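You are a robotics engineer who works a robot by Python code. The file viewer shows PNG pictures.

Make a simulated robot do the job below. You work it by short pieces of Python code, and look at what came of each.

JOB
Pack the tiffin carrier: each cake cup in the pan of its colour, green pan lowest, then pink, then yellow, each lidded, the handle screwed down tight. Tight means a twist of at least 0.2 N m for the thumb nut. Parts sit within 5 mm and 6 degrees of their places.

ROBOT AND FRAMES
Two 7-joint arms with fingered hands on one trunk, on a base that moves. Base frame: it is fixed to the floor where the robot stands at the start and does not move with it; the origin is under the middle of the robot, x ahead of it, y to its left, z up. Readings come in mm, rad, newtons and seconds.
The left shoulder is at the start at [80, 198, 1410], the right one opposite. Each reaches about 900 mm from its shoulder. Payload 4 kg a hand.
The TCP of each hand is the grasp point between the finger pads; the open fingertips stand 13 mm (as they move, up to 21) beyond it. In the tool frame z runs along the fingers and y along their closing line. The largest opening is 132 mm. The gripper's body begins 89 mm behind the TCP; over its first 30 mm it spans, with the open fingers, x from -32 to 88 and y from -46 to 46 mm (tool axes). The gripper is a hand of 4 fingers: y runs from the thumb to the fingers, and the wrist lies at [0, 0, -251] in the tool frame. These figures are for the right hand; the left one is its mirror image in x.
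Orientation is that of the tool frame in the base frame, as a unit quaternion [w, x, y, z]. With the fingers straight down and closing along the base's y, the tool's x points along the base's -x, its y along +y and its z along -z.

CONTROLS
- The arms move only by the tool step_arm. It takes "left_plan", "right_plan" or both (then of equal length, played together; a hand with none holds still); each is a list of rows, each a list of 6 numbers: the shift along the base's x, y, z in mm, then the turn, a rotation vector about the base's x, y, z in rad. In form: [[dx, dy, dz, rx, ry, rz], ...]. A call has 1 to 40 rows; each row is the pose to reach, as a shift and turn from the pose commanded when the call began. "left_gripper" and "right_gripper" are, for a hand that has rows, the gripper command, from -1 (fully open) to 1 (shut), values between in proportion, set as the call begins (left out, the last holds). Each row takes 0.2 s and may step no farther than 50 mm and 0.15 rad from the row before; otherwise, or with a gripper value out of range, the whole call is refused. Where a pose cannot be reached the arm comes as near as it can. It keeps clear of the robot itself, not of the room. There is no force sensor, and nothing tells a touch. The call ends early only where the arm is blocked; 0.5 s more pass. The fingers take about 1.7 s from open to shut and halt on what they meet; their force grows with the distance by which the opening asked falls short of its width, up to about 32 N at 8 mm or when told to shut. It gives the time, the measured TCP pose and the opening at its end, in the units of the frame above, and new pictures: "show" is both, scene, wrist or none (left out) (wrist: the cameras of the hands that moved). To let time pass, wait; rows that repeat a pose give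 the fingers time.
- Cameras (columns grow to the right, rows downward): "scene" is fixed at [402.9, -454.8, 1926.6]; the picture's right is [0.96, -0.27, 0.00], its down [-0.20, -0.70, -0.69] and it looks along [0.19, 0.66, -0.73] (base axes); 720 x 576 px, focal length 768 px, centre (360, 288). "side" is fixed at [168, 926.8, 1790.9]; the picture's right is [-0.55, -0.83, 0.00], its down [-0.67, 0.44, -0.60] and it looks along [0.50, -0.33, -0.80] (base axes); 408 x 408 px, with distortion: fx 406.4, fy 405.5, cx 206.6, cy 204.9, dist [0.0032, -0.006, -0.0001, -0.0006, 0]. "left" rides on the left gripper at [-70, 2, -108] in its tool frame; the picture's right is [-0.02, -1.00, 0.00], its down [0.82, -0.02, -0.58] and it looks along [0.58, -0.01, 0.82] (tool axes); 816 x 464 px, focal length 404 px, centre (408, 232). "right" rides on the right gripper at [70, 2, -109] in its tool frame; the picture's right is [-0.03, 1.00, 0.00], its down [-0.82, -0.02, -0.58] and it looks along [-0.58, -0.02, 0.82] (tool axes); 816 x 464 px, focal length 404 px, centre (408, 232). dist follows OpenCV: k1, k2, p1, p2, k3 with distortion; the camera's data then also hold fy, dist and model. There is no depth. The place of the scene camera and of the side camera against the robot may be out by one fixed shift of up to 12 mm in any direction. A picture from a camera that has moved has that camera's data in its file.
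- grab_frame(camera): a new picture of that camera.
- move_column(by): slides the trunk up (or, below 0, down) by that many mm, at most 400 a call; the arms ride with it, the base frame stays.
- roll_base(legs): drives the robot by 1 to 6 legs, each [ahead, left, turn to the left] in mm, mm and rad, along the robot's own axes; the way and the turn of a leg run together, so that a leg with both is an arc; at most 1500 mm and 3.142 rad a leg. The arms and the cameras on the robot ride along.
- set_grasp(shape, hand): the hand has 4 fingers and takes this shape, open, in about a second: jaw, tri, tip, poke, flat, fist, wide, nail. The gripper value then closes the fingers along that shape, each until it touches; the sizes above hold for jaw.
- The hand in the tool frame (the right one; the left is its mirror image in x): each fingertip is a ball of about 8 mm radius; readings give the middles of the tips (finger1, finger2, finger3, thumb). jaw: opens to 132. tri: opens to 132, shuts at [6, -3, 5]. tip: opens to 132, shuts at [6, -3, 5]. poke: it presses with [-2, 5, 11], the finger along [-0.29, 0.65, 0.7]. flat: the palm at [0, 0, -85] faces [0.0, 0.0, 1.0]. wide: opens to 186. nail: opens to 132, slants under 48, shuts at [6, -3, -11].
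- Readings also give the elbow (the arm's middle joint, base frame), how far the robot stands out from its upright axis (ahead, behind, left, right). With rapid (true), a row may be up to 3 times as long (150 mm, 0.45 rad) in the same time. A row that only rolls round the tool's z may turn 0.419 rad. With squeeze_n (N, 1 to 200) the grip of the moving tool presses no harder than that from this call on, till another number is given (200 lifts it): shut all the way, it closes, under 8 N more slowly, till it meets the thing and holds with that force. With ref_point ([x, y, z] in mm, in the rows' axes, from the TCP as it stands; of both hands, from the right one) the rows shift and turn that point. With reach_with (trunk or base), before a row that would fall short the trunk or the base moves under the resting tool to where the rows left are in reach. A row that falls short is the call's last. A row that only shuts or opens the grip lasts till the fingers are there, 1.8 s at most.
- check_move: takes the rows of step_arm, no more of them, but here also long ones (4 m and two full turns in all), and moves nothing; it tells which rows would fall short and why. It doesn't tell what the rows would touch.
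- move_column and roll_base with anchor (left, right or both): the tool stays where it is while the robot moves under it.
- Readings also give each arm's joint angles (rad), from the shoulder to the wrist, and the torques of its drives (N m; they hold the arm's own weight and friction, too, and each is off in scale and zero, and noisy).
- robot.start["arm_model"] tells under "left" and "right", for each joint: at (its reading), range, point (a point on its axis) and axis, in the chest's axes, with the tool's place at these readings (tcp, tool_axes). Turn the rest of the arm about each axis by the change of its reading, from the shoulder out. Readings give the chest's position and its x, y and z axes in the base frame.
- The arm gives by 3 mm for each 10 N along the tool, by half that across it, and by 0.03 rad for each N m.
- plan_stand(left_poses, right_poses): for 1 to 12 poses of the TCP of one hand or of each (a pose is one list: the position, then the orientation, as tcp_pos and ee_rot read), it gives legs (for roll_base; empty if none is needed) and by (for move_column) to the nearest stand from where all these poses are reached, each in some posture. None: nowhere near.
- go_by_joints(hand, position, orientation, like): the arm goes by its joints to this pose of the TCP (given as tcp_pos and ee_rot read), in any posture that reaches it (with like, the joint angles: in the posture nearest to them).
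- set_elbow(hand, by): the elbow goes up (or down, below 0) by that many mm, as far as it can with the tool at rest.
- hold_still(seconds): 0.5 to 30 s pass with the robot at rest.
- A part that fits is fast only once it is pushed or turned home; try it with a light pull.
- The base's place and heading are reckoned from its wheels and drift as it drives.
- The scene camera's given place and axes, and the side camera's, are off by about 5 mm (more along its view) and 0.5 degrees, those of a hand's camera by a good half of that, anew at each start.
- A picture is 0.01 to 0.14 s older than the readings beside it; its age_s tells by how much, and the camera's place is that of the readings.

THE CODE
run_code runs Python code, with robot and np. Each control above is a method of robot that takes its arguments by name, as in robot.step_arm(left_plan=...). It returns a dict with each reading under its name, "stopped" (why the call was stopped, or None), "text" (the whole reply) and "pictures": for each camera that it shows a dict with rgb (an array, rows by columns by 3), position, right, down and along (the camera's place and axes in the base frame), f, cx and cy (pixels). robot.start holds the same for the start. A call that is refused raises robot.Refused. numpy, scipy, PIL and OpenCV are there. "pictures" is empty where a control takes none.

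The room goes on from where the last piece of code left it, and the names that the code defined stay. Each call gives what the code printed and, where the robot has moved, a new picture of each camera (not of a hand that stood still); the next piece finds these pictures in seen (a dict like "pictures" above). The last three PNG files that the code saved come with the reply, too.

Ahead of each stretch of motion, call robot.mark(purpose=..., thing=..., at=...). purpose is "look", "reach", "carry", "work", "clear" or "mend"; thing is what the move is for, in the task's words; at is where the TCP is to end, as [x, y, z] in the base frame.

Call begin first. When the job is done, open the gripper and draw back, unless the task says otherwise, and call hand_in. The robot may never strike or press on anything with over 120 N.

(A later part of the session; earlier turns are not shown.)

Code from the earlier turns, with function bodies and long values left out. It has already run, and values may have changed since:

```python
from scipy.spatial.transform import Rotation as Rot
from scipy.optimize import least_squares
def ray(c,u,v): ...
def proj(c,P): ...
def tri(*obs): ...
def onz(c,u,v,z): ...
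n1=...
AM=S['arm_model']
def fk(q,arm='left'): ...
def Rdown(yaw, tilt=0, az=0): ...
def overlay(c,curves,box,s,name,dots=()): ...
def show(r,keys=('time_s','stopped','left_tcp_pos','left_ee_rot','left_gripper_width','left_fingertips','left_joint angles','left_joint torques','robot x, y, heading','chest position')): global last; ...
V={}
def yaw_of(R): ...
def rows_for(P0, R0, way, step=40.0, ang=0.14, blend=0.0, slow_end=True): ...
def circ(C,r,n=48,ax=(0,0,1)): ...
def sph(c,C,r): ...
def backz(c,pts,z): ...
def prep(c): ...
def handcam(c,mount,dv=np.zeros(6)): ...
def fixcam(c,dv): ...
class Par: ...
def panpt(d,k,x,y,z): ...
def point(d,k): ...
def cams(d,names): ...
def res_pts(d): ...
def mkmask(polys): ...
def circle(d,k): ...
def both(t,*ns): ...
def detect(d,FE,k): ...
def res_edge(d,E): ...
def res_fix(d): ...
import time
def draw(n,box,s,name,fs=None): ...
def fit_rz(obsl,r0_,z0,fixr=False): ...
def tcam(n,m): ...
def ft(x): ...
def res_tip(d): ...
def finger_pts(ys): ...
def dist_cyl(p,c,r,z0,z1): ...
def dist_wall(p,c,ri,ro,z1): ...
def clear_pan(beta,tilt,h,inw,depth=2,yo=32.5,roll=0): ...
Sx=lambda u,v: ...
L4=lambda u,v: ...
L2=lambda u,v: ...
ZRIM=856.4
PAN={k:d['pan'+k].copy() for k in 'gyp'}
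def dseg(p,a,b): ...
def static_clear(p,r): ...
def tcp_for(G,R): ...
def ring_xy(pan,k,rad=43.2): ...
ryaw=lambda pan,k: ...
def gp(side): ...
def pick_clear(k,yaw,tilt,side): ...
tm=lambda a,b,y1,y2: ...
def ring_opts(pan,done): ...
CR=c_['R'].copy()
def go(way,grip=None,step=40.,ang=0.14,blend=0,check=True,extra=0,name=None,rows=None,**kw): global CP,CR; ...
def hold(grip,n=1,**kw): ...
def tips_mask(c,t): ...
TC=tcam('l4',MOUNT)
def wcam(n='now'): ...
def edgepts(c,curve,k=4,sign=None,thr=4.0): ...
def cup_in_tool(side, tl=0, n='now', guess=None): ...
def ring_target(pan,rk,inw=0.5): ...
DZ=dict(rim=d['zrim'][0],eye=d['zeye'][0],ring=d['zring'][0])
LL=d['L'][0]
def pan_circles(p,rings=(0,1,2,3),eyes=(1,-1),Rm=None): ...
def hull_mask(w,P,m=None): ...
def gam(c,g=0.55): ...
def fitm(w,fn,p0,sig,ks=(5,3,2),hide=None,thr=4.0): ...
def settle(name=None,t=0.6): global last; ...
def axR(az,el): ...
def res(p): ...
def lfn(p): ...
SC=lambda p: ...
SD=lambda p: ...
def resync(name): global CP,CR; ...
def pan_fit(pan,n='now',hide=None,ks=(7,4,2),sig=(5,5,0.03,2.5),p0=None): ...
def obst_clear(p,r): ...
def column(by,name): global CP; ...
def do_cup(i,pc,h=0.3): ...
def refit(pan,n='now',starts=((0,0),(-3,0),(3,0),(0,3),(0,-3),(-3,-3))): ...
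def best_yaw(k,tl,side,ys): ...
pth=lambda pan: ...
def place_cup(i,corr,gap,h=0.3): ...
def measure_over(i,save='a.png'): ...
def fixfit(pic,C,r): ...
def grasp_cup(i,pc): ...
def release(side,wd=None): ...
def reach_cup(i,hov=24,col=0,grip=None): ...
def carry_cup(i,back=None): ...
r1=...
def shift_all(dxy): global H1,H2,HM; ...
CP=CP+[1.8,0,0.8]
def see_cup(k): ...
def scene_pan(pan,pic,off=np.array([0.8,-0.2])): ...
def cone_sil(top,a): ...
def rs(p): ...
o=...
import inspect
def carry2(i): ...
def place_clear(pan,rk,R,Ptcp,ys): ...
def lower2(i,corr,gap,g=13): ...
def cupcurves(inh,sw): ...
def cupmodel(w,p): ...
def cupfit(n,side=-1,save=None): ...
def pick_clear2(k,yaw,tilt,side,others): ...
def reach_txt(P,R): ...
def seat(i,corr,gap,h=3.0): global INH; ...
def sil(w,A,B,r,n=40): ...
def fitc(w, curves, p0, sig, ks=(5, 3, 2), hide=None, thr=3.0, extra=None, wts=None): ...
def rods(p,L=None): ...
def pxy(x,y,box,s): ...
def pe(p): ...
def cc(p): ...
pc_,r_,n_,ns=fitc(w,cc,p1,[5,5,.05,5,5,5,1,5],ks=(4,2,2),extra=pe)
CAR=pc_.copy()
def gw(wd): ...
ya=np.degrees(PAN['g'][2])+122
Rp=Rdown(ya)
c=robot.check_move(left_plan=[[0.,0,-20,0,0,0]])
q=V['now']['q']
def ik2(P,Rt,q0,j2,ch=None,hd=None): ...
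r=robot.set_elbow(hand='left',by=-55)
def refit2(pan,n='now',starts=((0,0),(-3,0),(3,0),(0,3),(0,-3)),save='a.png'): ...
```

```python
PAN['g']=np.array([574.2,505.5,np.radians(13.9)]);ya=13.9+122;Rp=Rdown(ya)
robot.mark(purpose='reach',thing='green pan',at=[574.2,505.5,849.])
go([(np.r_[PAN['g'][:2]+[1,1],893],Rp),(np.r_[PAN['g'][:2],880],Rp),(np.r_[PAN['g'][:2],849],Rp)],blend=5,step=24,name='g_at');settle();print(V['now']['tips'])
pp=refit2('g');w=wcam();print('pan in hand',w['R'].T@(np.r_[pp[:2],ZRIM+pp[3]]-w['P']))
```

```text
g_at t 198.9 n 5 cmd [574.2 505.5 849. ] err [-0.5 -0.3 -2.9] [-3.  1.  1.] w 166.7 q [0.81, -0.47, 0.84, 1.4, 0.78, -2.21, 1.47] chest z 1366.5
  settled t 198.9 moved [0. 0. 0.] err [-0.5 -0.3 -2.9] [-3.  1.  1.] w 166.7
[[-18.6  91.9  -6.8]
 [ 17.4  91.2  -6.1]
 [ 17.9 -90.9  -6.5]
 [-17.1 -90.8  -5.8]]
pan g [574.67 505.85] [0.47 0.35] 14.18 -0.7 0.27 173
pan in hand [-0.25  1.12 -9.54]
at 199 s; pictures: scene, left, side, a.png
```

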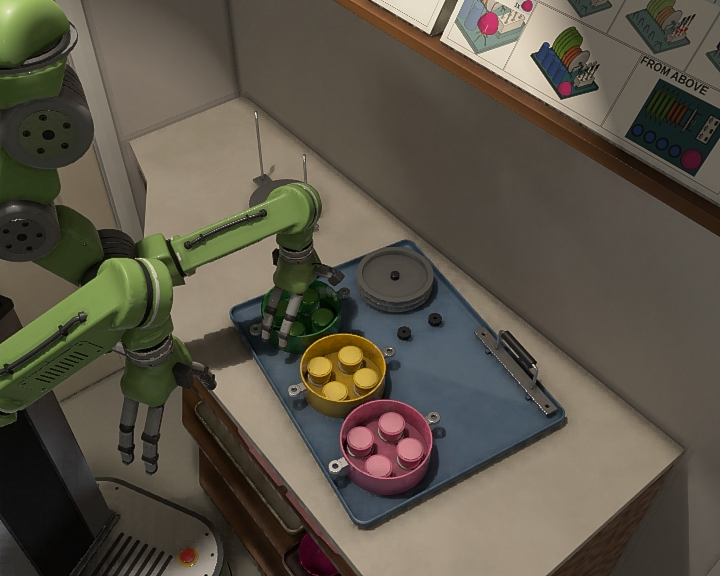

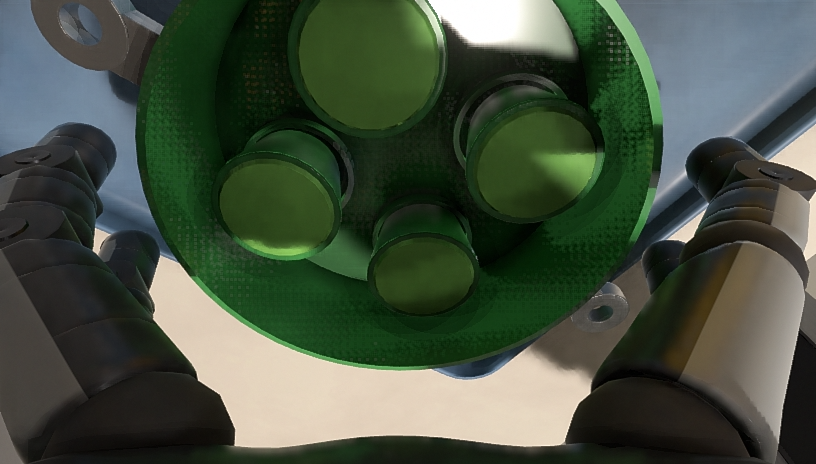

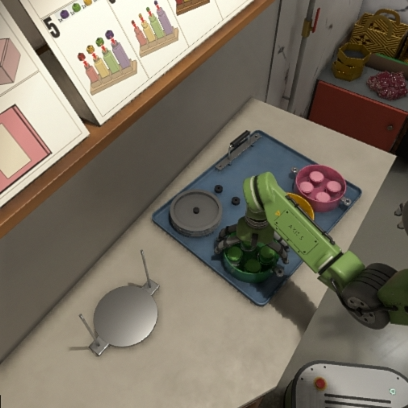

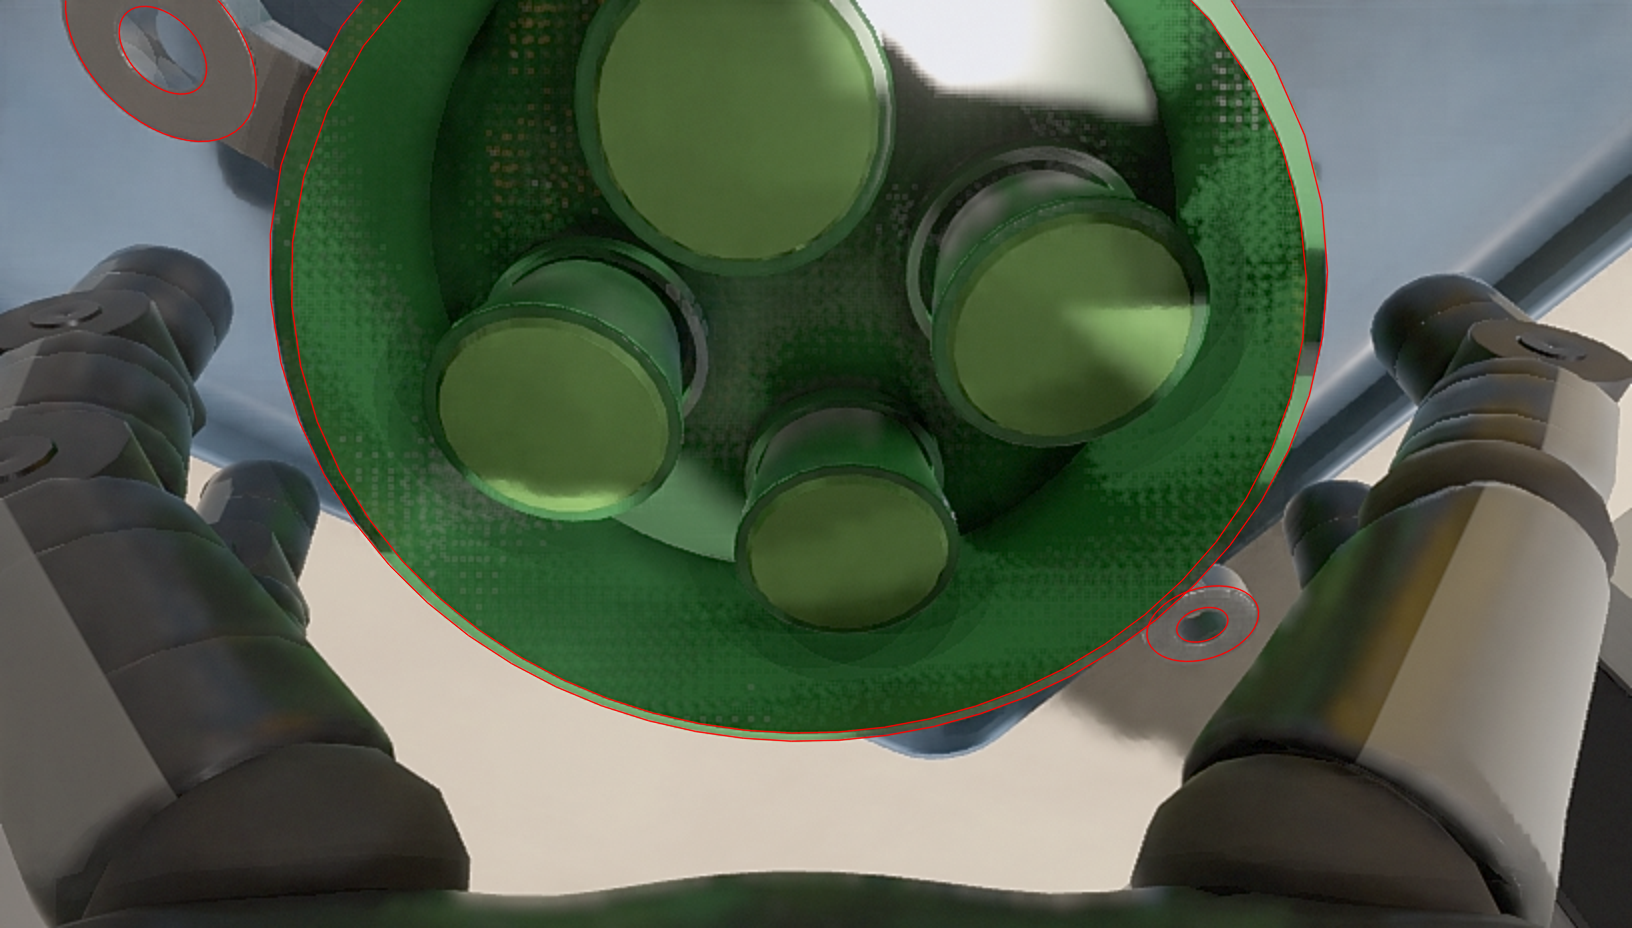

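```python
def tc(n='now',g=0.7):
    c=V[n];t=dict(TC);t['rgb']=(255*(c['rgb']/255.)**g).astype(np.uint8);t.pop('sm',None);t['mask']=tips_mask(c,TC);return t
EZ=DZ['rim']-DZ['eye']
def panR(p): return Rot.from_rotvec([p[4],p[5],0]).as_matrix()@Rot.from_euler('z',p[3]).as_matrix()
def pan_tool(p):
    # p: rim centre in the tool frame, angle of eye B, two tilts; tool z is down
    Rm=panR(p);C=p[:3];o=[(C,75.0,Rm),(C,72.4,Rm)]
    for s_ in(1,-1): E=C+Rm@[s_*LL,0,EZ];o+=[(E,10.7,Rm),(E,4.9,Rm)]
    return o
def pan_in_hand(n='now',p0=None,save='a.png',sig=(3,3,3,0.03,0.03,0.03)):
    t=tc(n);p0=np.array([0,0,-9,np.radians(122),0,0.]) if p0 is None else p0
    o=[fitm(t,pan_tool,p0+np.r_[s_,0,0,0],sig,ks=(7,4,2,2),thr=2.5) for s_ in((0,0,0),(0,0,2),(0,0,-2),(0,2,0),(0,-2,0))]
    p,r_,n_=max(o,key=lambda x:x[2]);print('  pan in hand',p[:3],np.round(np.degrees(p[3:]),2),r_,n_)
    if save: overlay(t,[(circ(c_[0],c_[1],ax=c_[2][:,2]),(255,0,0)) for c_ in pan_tool(p)],(0,0,816,464),2,save)
    return p
ph0=pan_in_hand(save=None)
hold(gw(128),squeeze_n=24,name='g_grip');settle();print(V['now']['tips'])
ph=pan_in_hand(p0=ph0)
```

```text
pan in hand [ 0.05  1.05 -9.67] [122.02  -0.18  -0.26] 0.22 185
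g_grip t 200.2 n 1 cmd [574.2 505.5 849. ] err [-0.6 -1.9 -0.8] [-2. -1.  0.] w 145.5 q [0.81, -0.47, 0.84, 1.4, 0.78, -2.21, 1.48] chest z 1366.2
  settled t 200.2 moved [0. 0. 0.] err [-0.6 -1.9 -0.8] [-2. -1.  0.] w 145.5
[[-18.3  79.7   1. ]
 [ 18.   78.7   0.7]
 [ 18.4 -78.1   1.7]
 [-18.9 -77.3   2.2]]
  pan in hand [ 0.42  0.64 -8.38] [121.99  -0.08  -0.24] 0.2 169
at 200 s; pictures: scene, left, side, a.png
```

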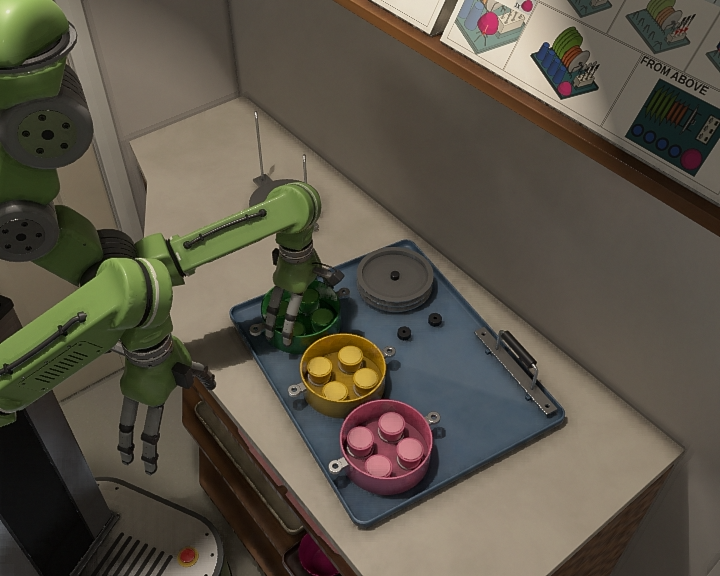

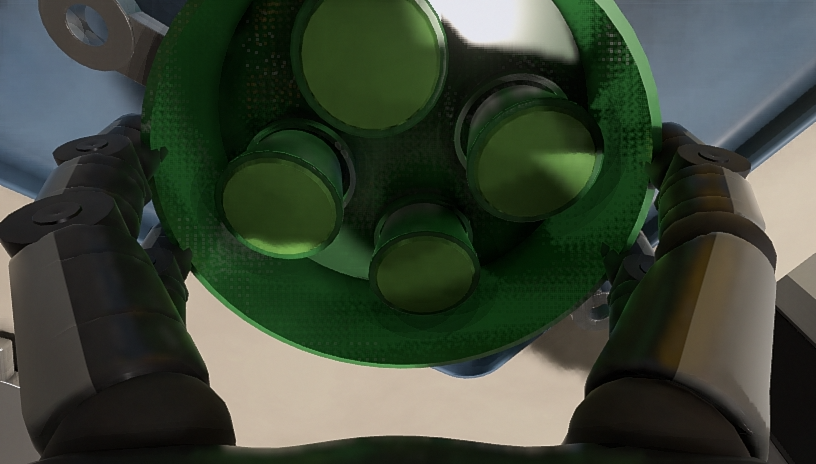

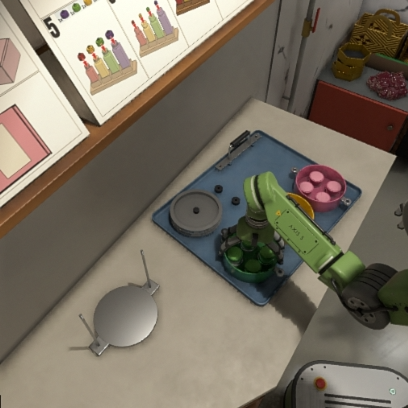

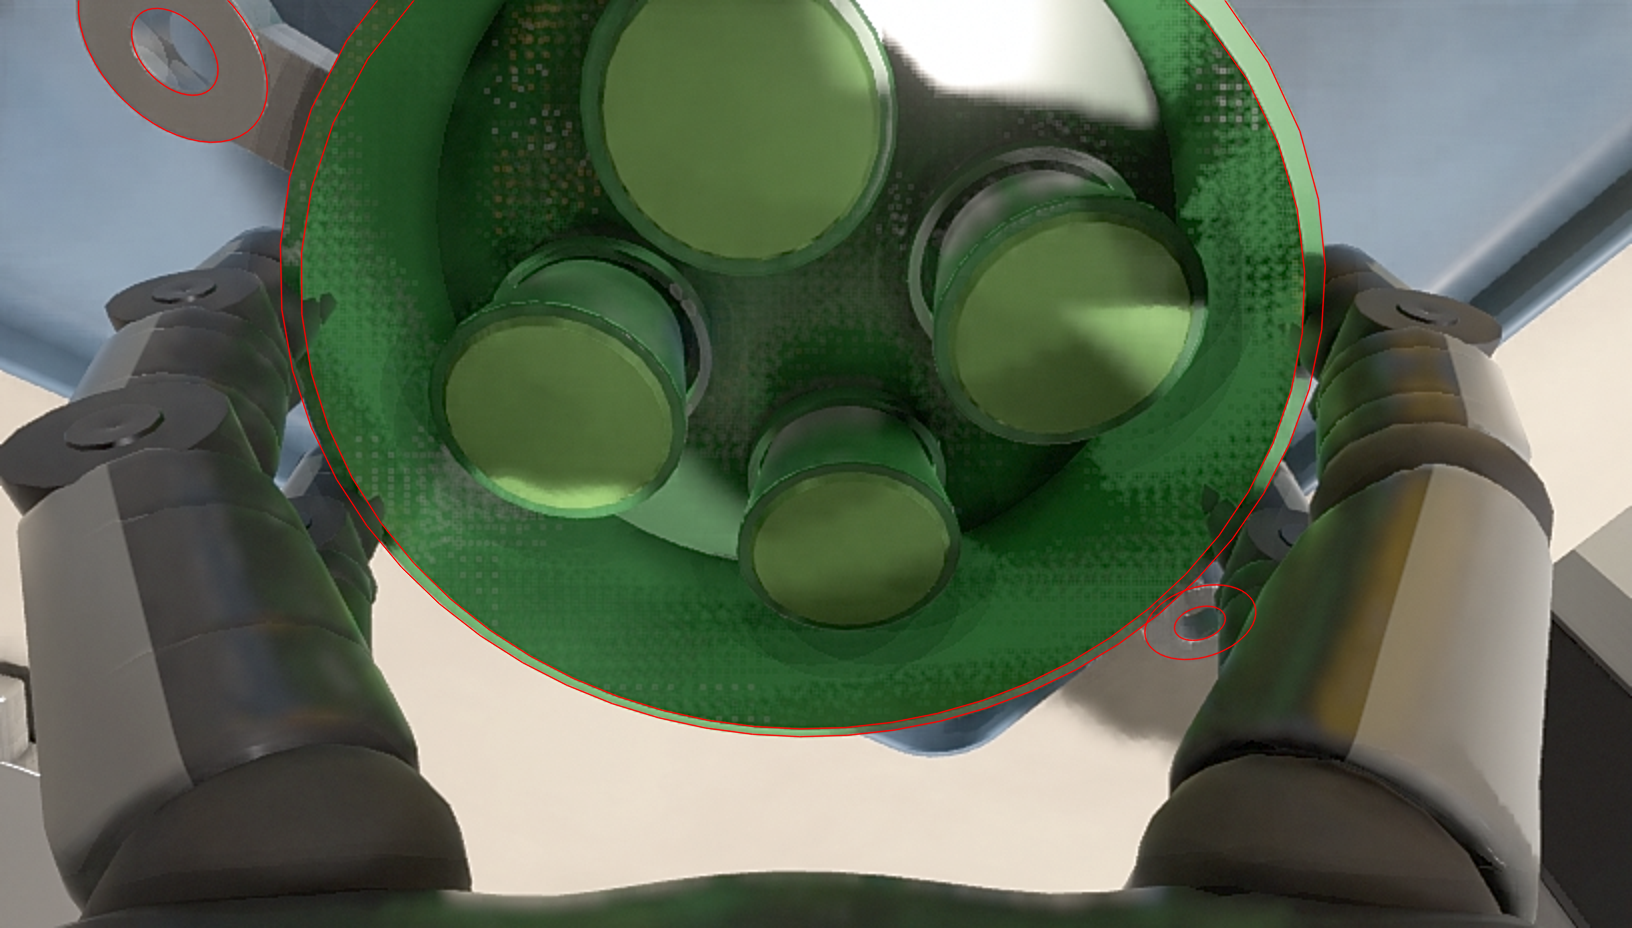

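```python
robot.mark(purpose='carry',thing='green pan',at=[621.,863.5,855.])
go([(CP+[0,0,16],CR),(CP+[3,8,30],CR)],blend=4,step=14,name='g_lift');settle();print(V['now']['tips'],V['now']['tq']-V['g_at']['tq'])
ph=pan_in_hand(p0=ph)
```

```text
g_lift t 201.3 n 4 cmd [577.2 513.5 879. ] err [-0.1 -0.1 -0.6] [-4.  1.  2.] w 143.9 q [0.84, -0.47, 0.9, 1.43, 0.88, -2.36, 1.54] chest z 1367.5
  settled t 201.3 moved [0. 0. 0.] err [-0.1 -0.1 -0.6] [-4.  1.  2.] w 143.9
[[-18.3  79.7   1. ]
 [ 18.   78.7   0.7]
 [ 18.4 -78.1   1.7]
 [-18.9 -77.3   2.2]] [ 0.14  1.69  1.8   1.02  0.07 -0.17  0.08]
  pan in hand [ 0.45  0.51 -8.33] [122.03   0.12  -0.11] 0.21 169
at 201 s; pictures: scene, left, side, a.png
```

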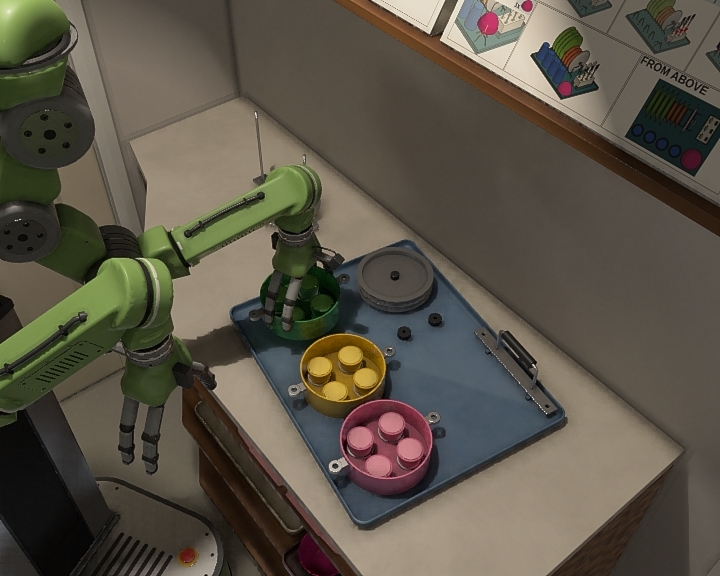

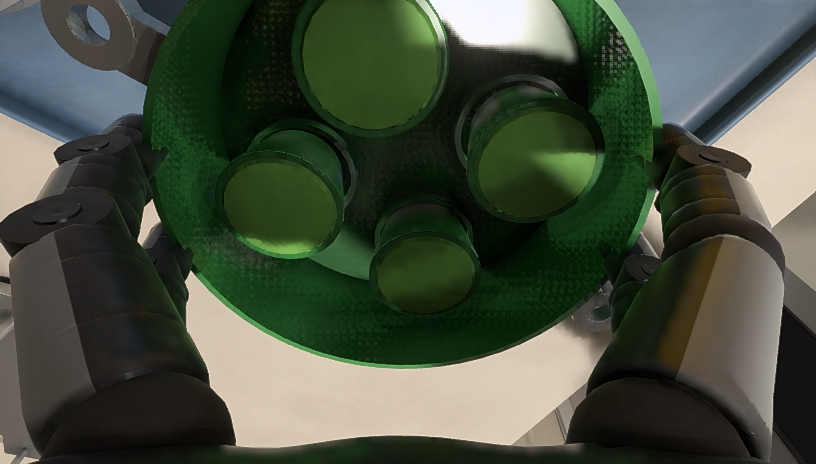

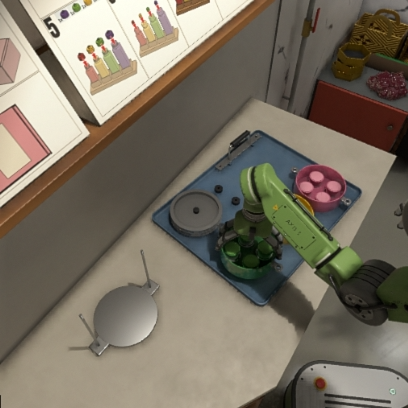

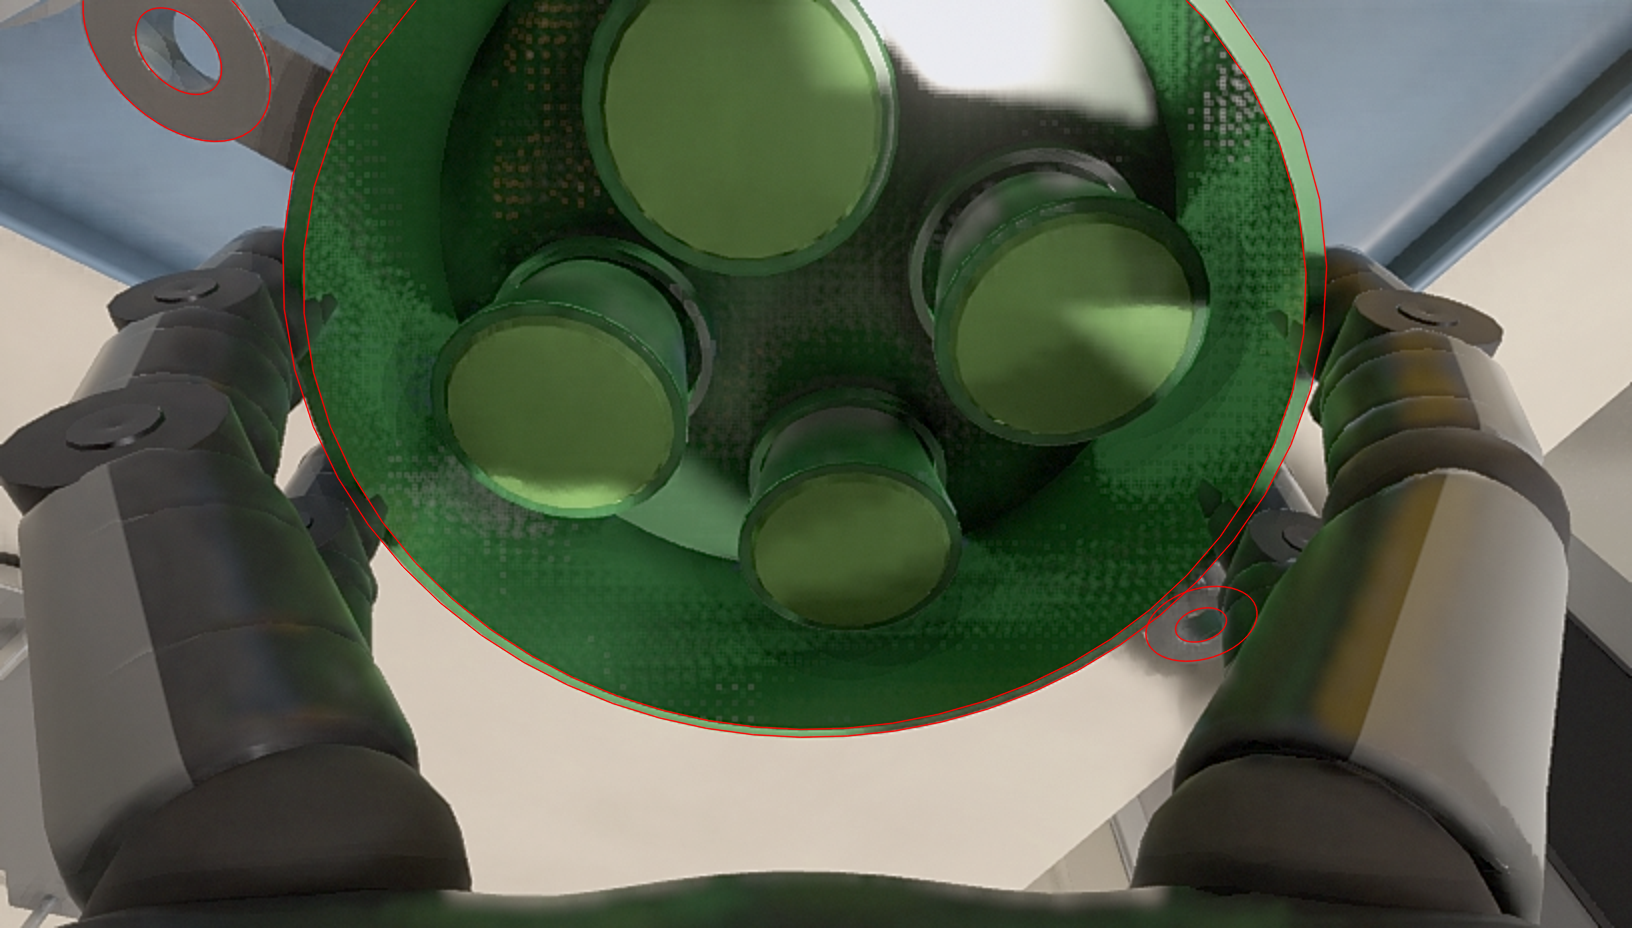

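```python
def carU(): return np.array([np.cos(CAR[2]),np.sin(CAR[2])]),np.array([np.sin(CAR[2]),-np.cos(CAR[2])])
def path_report(rows,ph,rad=75.5,bottom=42.6):
    A,B=rods(CAR);hd=last['robot x, y, heading'][2];ch=np.array(last['chest position']);S=ch+Rot.from_euler('z',hd).apply([78.5,196.3,0])
    for r_ in rows:
        P=CP+r_[:3];R=Rot.from_rotvec(r_[3:]).as_matrix()@CR;W=P-251*R[:,2]
        o=[np.linalg.norm(P[:2]-X)-rad-3 for X in(A,B)];e=[]
        if ph is not None:
            for s_,X in((-1,A),(1,B)):
                E=P+R@(ph[:3]+panR(ph)@[s_*LL,0,EZ]);e.append(min(np.linalg.norm(E[:2]-A),np.linalg.norm(E[:2]-B))-13.7)
        print(np.round(P),round(yaw_of(R)),'wall',np.round(o),'eyes',np.round(e),'wrist',round(np.linalg.norm(W-S)),round((W-S)[2]),'j1',round(np.arctan2(*(W-S)[1::-1])-hd,2))
u,n=carU();C=CAR[:2];yf=np.degrees(CAR[2])+180+np.degrees(ph[3])-360;print(yf)
y0=yaw_of(CR);Y=lambda t:Rdown(y0+t*(yf-y0))
ZH=1012.
way=[(np.array([592,600,912.]),Y(0.25)),(np.array([566,700,965.]),Y(0.6)),(np.r_[C-88*n-72*u,1008],Y(0.93)),(np.r_[C-70*n-14*u,ZH+2],Y(1)),(np.r_[C-45*n,ZH],Y(1)),(np.r_[C-24*n,ZH],Y(1))]
rows=rows_for(CP,CR,way,step=34,ang=0.12,blend=16);path_report(rows,ph);print(robot.check_move(left_plan=rows)['text'][:80])
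```

```text
51.78455950278561
[580. 530. 885.] 132 wall [344. 177.] eyes [295. 216.] wrist 407 -231 j1 0.89
[585. 557. 896.] 125 wall [316. 150.] eyes [261. 200.] wrist 410 -221 j1 0.97
[589. 585. 906.] 119 wall [289. 122.] eyes [228. 184.] wrist 415 -210 j1 1.04
[589. 610. 917.] 112 wall [264.  99.] eyes [201. 170.] wrist 418 -199 j1 1.1
[584. 633. 929.] 105 wall [241.  80.] eyes [182. 157.] wrist 416 -187 j1 1.16
[578. 655. 941.] 99 wall [219.  63.] eyes [167. 144.] wrist 415 -175 j1 1.22
[572. 678. 953.] 92 wall [196.  48.] eyes [156. 130.] wrist 417 -163 j1 1.28
[567. 699. 965.] 85 wall [175.  36.] eyes [148. 118.] wrist 420 -152 j1 1.34
[565. 716. 975.] 79 wall [159.  27.] eyes [142. 111.] wrist 424 -141 j1 1.37
[564. 732. 986.] 72 wall [143.  20.] eyes [137. 104.] wrist 430 -131 j1 1.4
[564. 748. 996.] 65 wall [127.  15.] eyes [133.  98.] wrist 436 -120 j1 1.43
[ 563.  765. 1006.] 59 wall [111.  12.] eyes [110.  92.] wrist 444 -111 j1 1.46
[ 561.  795. 1011.] 55 wall [81. 15.] eyes [81. 72.] wrist 463 -106 j1 1.52
[ 564.  828. 1013.] 52 wall [48. 25.] eyes [53. 53.] wrist 487 -103 j1 1.56
[ 586.  850. 1012.] 52 wall [23. 22.] eyes [23. 23.] wrist 519 -104 j1 1.56
[ 598.  855. 1012.] 52 wall [18. 18.] eyes [10. 10.] wrist 530 -104 j1 1.54
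every row is in reach
left fingertips at the last pose, as now bent (base frame)
at 201 s; pictures: scene, side
```

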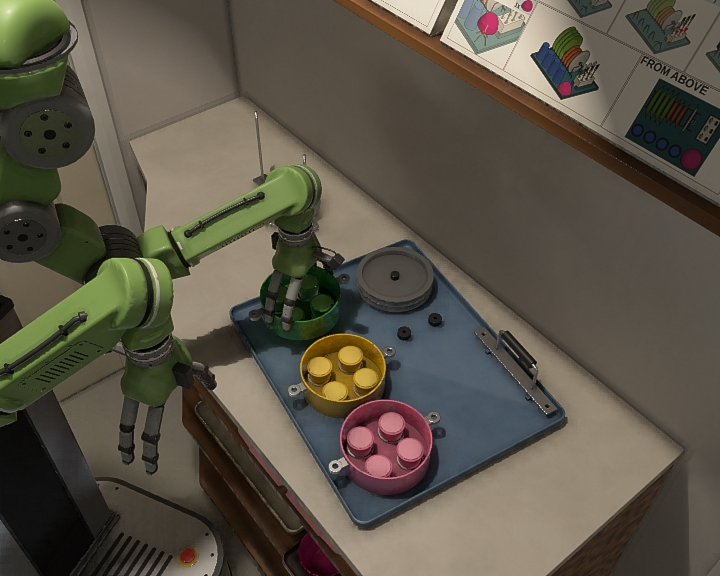

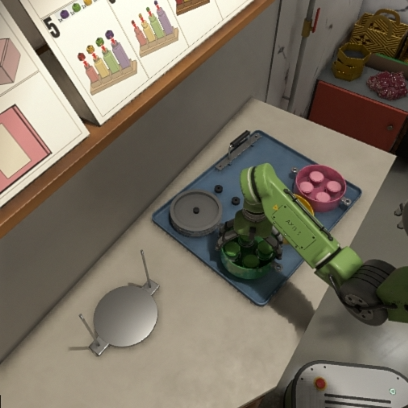

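```python
def simq(rows,P0=None,R0=None,q=None,ch=None,sub=3):
    P0=CP if P0 is None else P0;R0=CR if R0 is None else R0;q=(V['now']['q'] if q is None else q).copy()
    hd=last['robot x, y, heading'][2];ch=np.array(last['chest position']) if ch is None else ch;Rc=Rot.from_euler('z',hd).as_matrix();rg=np.array(AM['left']['range']);out=[]
    p0,r0,_=fk(q);off=p0-Rc.T@(P0-ch);prev=np.zeros(6)
    for r_ in rows:
        for t in np.linspace(0,1,sub+1)[1:]:
            rr=prev+t*(np.array(r_)-prev);Pc=Rc.T@(P0+rr[:3]-ch)+off;Rr=Rc.T@Rot.from_rotvec(rr[3:]).as_matrix()@R0;q0=q.copy()
            def f(q):
                p,R,_=fk(q);return np.r_[p-Pc,200*Rot.from_matrix(R@Rr.T).as_rotvec(),1.0*(q-q0)]
            q=least_squares(f,np.clip(q0,rg[:,0]+1e-3,rg[:,1]-1e-3),bounds=(rg[:,0],rg[:,1])).x
        prev=np.array(r_);out.append(q.copy())
    return np.array(out)
l=V['look1b'];rt=rows_for(l['CP'],l['CR'],[(V['blk']['P0'],V['blk']['R0'])]);print(simq(rt,l['CP'],l['CR'],l['q'],np.array([62.3,371.9,1373]))[-1],V['blk']['q'])
way=[(np.array([590,600,918.]),Y(0.25)),(np.array([556,700,975.]),Y(0.6)),(np.r_[C-104*n-72*u,1013],Y(0.93)),(np.r_[C-80*n-14*u,ZH+3],Y(1)),(np.r_[C-48*n,ZH],Y(1)),(np.r_[C-24*n,ZH],Y(1))]
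rows=rows_for(CP,CR,way,step=34,ang=0.12,blend=16);path_report(rows,ph);print(simq(rows))
```

```text
[ 0.8  -0.74  1.59  0.89  0.72 -2.2   1.42] [ 0.8  -0.72  1.55  0.97  0.79 -2.3   1.46]
[580. 530. 887.] 132 wall [343. 177.] eyes [295. 215.] wrist 406 -230 j1 0.89
[584. 558. 899.] 125 wall [315. 149.] eyes [261. 199.] wrist 408 -217 j1 0.97
[588. 586. 912.] 118 wall [287. 121.] eyes [228. 183.] wrist 412 -205 j1 1.04
[586. 612. 925.] 111 wall [262.  98.] eyes [202. 168.] wrist 412 -192 j1 1.11
[578. 635. 938.] 105 wall [239.  80.] eyes [185. 155.] wrist 408 -179 j1 1.18
[570. 658. 951.] 98 wall [216.  65.] eyes [171. 142.] wrist 407 -165 j1 1.24
[562. 681. 964.] 91 wall [194.  52.] eyes [163. 129.] wrist 407 -152 j1 1.3
[556. 702. 976.] 84 wall [173.  43.] eyes [157. 118.] wrist 409 -140 j1 1.36
[554. 718. 986.] 77 wall [159.  36.] eyes [152. 114.] wrist 413 -131 j1 1.39
[551. 732. 995.] 71 wall [144.  31.] eyes [149. 110.] wrist 418 -121 j1 1.43
[ 549.  747. 1005.] 64 wall [130.  29.] eyes [139. 106.] wrist 423 -112 j1 1.46
[ 548.  766. 1012.] 57 wall [112.  27.] eyes [115. 100.] wrist 433 -104 j1 1.49
[ 549.  800. 1014.] 54 wall [79. 28.] eyes [85. 78.] wrist 457 -102 j1 1.54
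[ 559.  831. 1014.] 52 wall [46. 31.] eyes [56. 56.] wrist 487 -103 j1 1.57
[ 586.  851. 1012.] 52 wall [23. 22.] eyes [23. 23.] wrist 519 -104 j1 1.56
[ 598.  855. 1012.] 52 wall [18. 18.] eyes [10. 10.] wrist 530 -104 j1 1.54
[[ 0.89 -0.45  0.9   1.43  0.91 -2.4   1.46]
 [ 0.96 -0.41  0.91  1.41  0.96 -2.46  1.31]
 [ 1.04 -0.36  0.92  1.39  1.01 -2.53  1.17]
 [ 1.11 -0.33  0.93  1.38  1.06 -2.6   1.04]
 [ 1.17 -0.33  0.96  1.37  1.13 -2.68  0.92]
 [ 1.24 -0.32  0.99  1.36  1.2  -2.76  0.81]
 [ 1.3  -0.3   1.03  1.32  1.28 -2.84  0.7 ]
 [ 1.36 -0.3   1.1   1.25  1.3  -2.86  0.55]
 [ 1.39 -0.29  1.16  1.19  1.3  -2.86  0.39]
 [ 1.42 -0.27  1.21  1.12  1.3  -2.86  0.24]
 [ 1.45 -0.24  1.25  1.05  1.3  -2.86  0.09]
 [ 1.49 -0.19  1.25  0.99  1.3  -2.86 -0.06]
 [ 1.54 -0.05  1.14  0.97  1.3  -2.86 -0.17]
 [ 1.57  0.13  0.97  0.95  1.26 -2.83 -0.27]
 [ 1.56  0.31  0.79  0.93  1.18 -2.73 -0.34]
 [ 1.54  0.37  0.72  0.91  1.14 -2.69 -0.36]]
at 201 s; pictures: none, as the robot has not moved
```

```python
go(None,rows=rows,name='g_pre');settle(t=0.8)
ph=pan_in_hand(p0=ph,save=None);w=wcam();A,B=rods(CAR)
overlay(gam(w,0.7),[(circ(np.r_[X,CAR[5]],2.9),(255,0,0)) for X in(A,B)],(0,0,816,464),2,'a.png')
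```

```text
g_pre t 205.0 n 16 cmd [ 598.5  855.4 1012. ] err [ 0.5 -1.9 -0.5] [1. 5. 5.] w 138.6 q [1.53, 0.31, 0.79, 0.8, 0.94, -2.44, -0.56] chest z 1403.9
  settled t 205.0 moved [0. 0. 0.] err [ 0.5 -1.9 -0.5] [1. 5. 5.] w 138.6
  pan in hand [ 0.59  0.61 -8.11] [122.2    0.11   0.11] 0.23 169
at 205 s; pictures: scene, left, side, a.png
```

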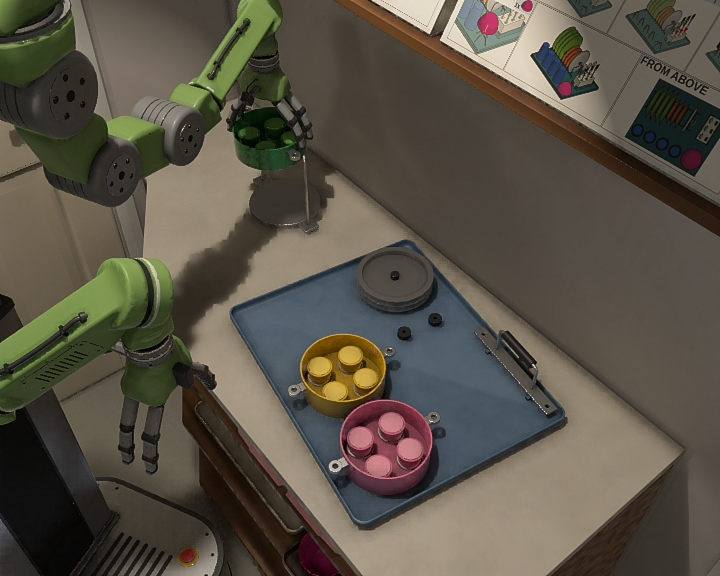

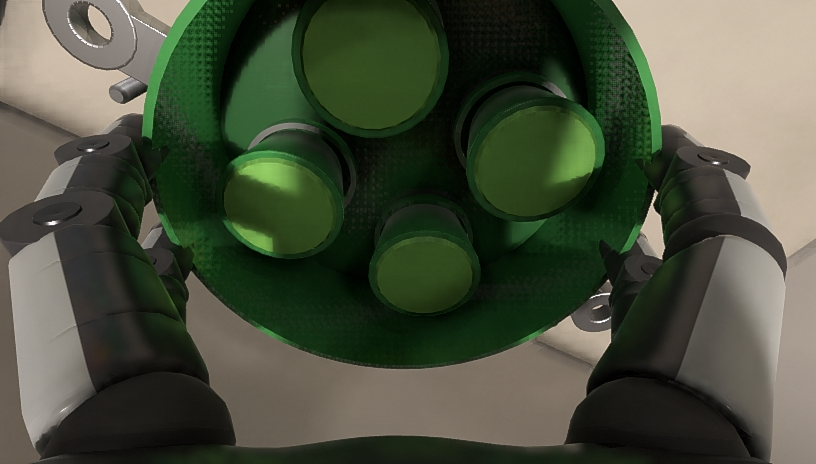

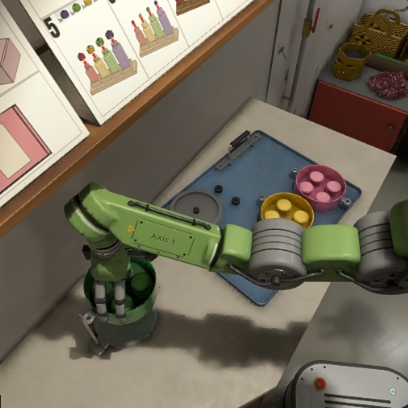

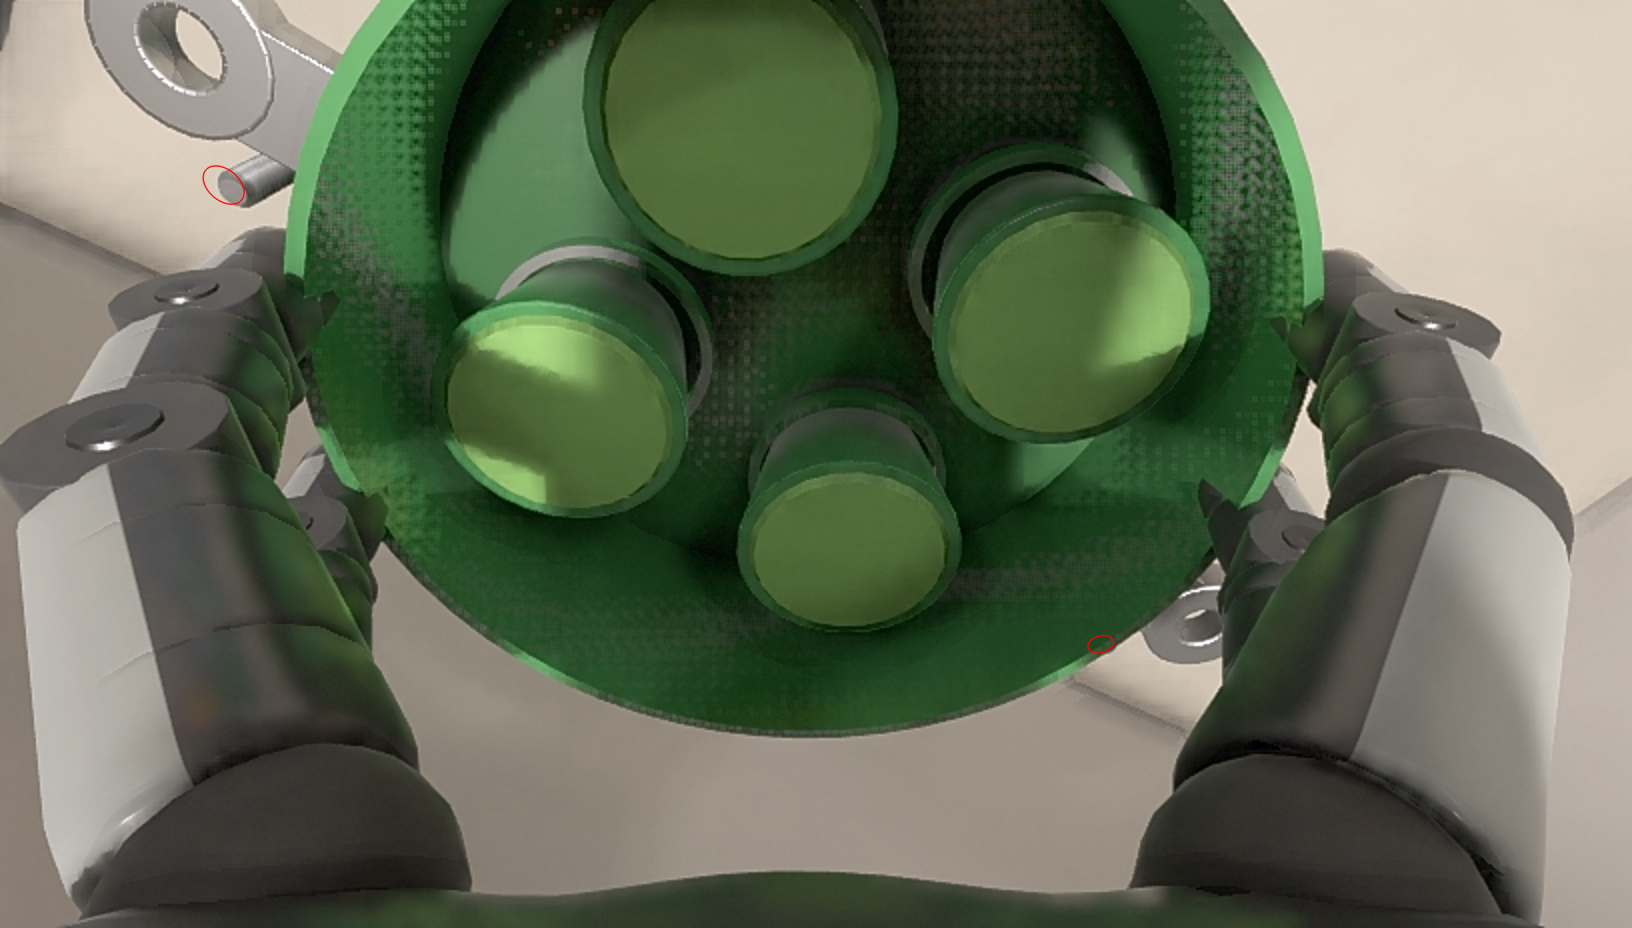

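```python
overlay(gam(w,0.8),[],(95,65,160,115),14,'a.png')
sd=SD(robot.grab_frame(camera='side')['pictures']['side']);sc=SC(robot.grab_frame(camera='scene')['pictures']['scene'])
def eyes_w(ph,w): return [w['P']+w['R']@(ph[:3]+panR(ph)@[s_*LL,0,EZ]) for s_ in(-1,1)]
EA,EB=eyes_w(ph,w);print(EA,EB,A,B)
cv=[(circ(E,10.7),(0,255,255)) for E in(EA,EB)]+[(np.array([np.r_[X,812],np.r_[X,CAR[5]]]),(255,0,0)) for X in(A,B)]
overlay(gam(sd,0.8),cv,(65,285,135,365),12,'b.png');overlay(gam(sc,0.8),cv,(270,130,330,240),9,'c.png')
```

```text
[ 567.83  941.99 1010.78] [ 631.71  765.34 1009.81] [589.3  951.93] [652.78 775.14]
at 205 s; pictures: a.png, b.png, c.png
```

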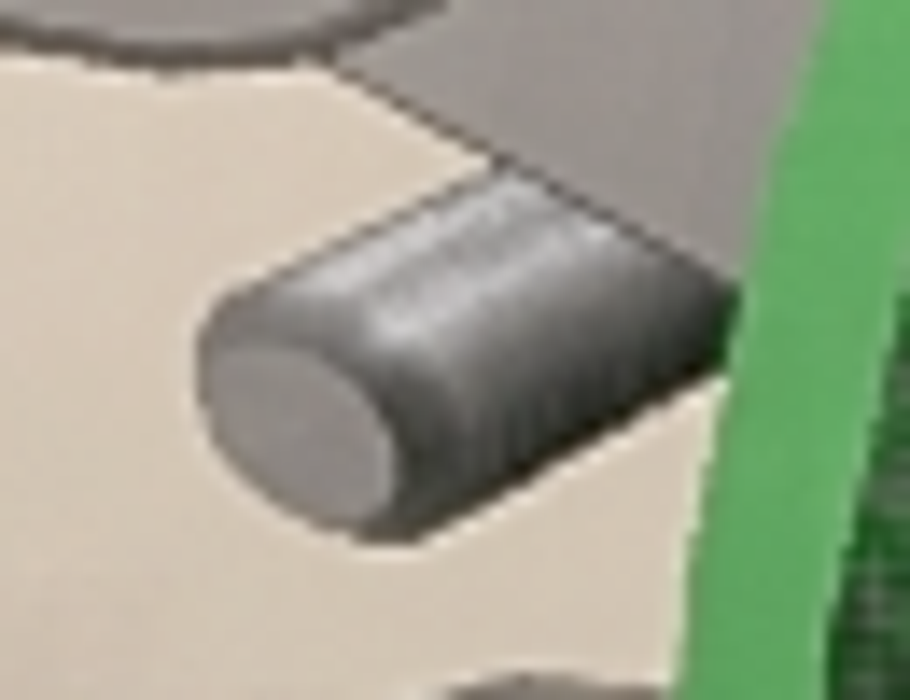

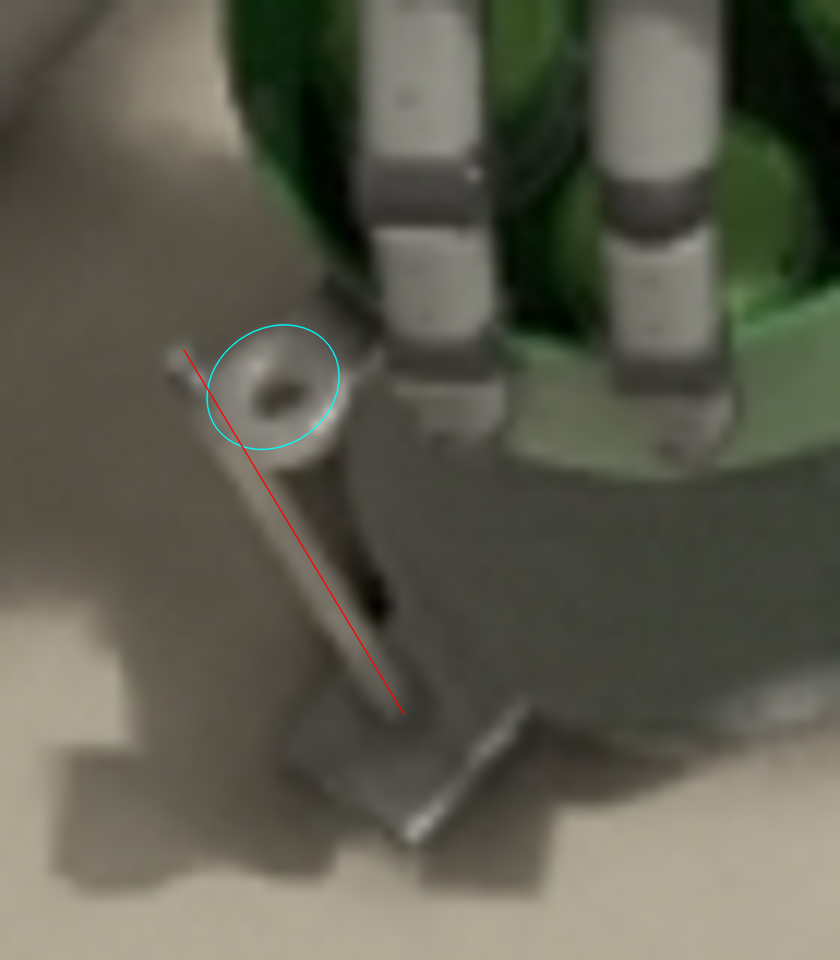

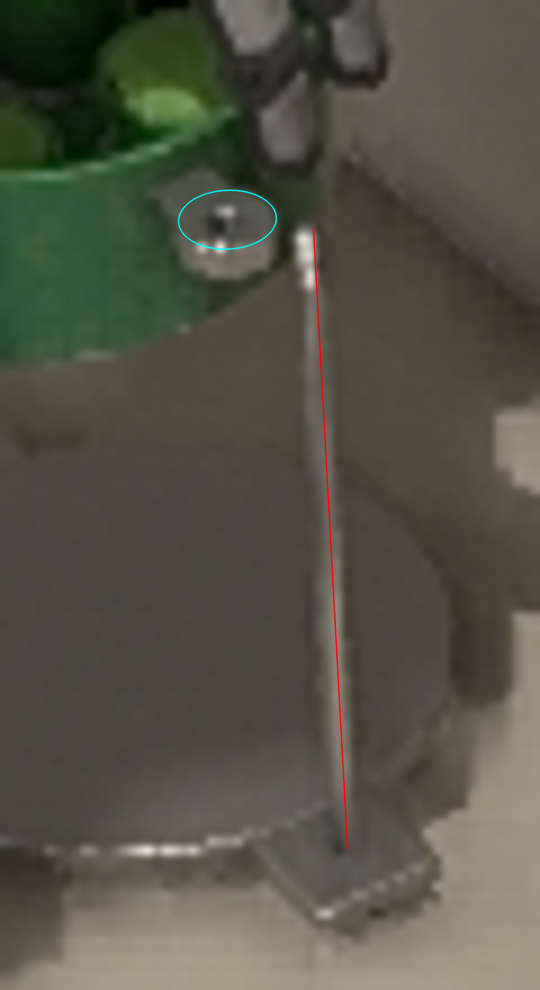

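```python
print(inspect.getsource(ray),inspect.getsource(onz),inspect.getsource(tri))
wg=gam(w,0.8);wg.pop('sm');wg.pop('mask')
def rodtop_fit(wg,X0,zt,sz=0.01):
    def cv(p): return [circ(p[:3],p[3],40)]+sil(wg,p[:3]-[0,0,2],p[:3]-[0,0,10],p[4],14)
    return fitc(wg,cv,np.r_[X0,zt,2.1,2.9],[3,3,sz,0.3,0.2],ks=(3,2,2),thr=3),cv
X0=onz(w,(116.4,96.1),996.6);print(X0)
(o,r_,n_,ns),cv=rodtop_fit(wg,X0[:2],996.6);print(o,r_,n_,ns)
overlay(wg,[(c_,(255,0,0)) for c_ in cv(o)],(95,65,160,115),14,'a.png')
w1=wcam('look1b');print('tri',tri([(w,proj(w,o[:3])[0]),(w1,proj(w1,np.r_[B,996.65])[0])]) if False else '')
for zt in(994,995,996.6,998): 
    X=onz(w,proj(w,o[:3])[0],zt);print(zt,X,proj(w1,X)-proj(w1,np.r_[B,996.65]))
# side camera differential
sg=gam(sd,0.8);sg.pop('sm',None)
pe_,r1,n1,_=fitc(sg,lambda p:[circ(EA+np.r_[p[:2],0],10.7,60)[i] for i in(slice(0,60),)],[0,0.],[3,3],ks=(2,1.5),thr=2);print('eye',pe_,r1,n1)
pr_,r1,n1,_=fitc(sg,lambda p:sil(sg,np.r_[A+p[:2],840],np.r_[A+p[:2],935],2.9),[0,0.],[3,3],ks=(2,1.5),thr=2);print('rod',pr_,r1,n1)
```

```text
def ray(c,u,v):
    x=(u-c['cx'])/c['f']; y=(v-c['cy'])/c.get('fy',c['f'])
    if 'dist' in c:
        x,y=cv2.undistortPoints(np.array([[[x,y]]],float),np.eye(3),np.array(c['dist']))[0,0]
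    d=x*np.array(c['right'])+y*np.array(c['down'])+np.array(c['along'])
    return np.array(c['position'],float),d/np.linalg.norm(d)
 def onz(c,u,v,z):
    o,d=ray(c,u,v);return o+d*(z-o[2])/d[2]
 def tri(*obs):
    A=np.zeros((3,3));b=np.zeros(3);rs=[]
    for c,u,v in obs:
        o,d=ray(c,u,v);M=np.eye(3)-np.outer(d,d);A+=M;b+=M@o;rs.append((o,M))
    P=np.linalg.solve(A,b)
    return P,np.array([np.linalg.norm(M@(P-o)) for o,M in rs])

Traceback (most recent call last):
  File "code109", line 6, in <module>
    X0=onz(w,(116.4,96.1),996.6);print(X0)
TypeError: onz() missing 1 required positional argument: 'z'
at 205 s; pictures: none, as the robot has not moved
```

```python
X0=onz(w,116.4,96.1,996.6);print(X0)
(o,r_,n_,ns),cv=rodtop_fit(wg,X0[:2],996.6);print(o,r_,n_,ns)
overlay(wg,[(c_,(255,0,0)) for c_ in cv(o)],(95,65,160,115),14,'a.png')
w1=wcam('look1b');print('tri',tri((w,*proj(w,o[:3])[0]),(w1,*proj(w1,np.r_[B,996.65])[0])))
for zt in(994,995,996.6,998): 
    X=onz(w,*proj(w,o[:3])[0],zt);print(zt,X,proj(w1,X)-proj(w1,np.r_[B,996.65]))
sg=gam(sd,0.8);sg.pop('sm',None)
pe_,r1,n1,_=fitc(sg,lambda p:[circ(EA+np.r_[p[:2],0],10.7,60)],[0,0.],[3,3],ks=(2,1.5),thr=2);print('eye',pe_,r1,n1)
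pr_,r1,n1,_=fitc(sg,lambda p:sil(sg,np.r_[A+p[:2],840],np.r_[A+p[:2],935],2.9),[0,0.],[3,3],ks=(2,1.5),thr=2);print('rod',pr_,r1,n1)
```

```text
[652.69 776.54 996.6 ]
[652.71 776.46 996.6    2.     2.94] 0.14 62 [37, 14, 14]
tri (array([652.8 , 776.4 , 996.31]), array([0.1, 0.1]))
994 [654.64 775.99 994.  ] [[-2.08 -2.89]]
995 [653.9  776.17 995.  ] [[-1.29 -1.62]]
996.6 [652.71 776.46 996.6 ] [[-0.02  0.42]]
998 [651.66 776.72 998.  ] [[1.09 2.21]]
eye [-2.17 -0.88] 0.32 45
rod [-1.08  0.75] 0.12 80
at 205 s; pictures: a.png
```

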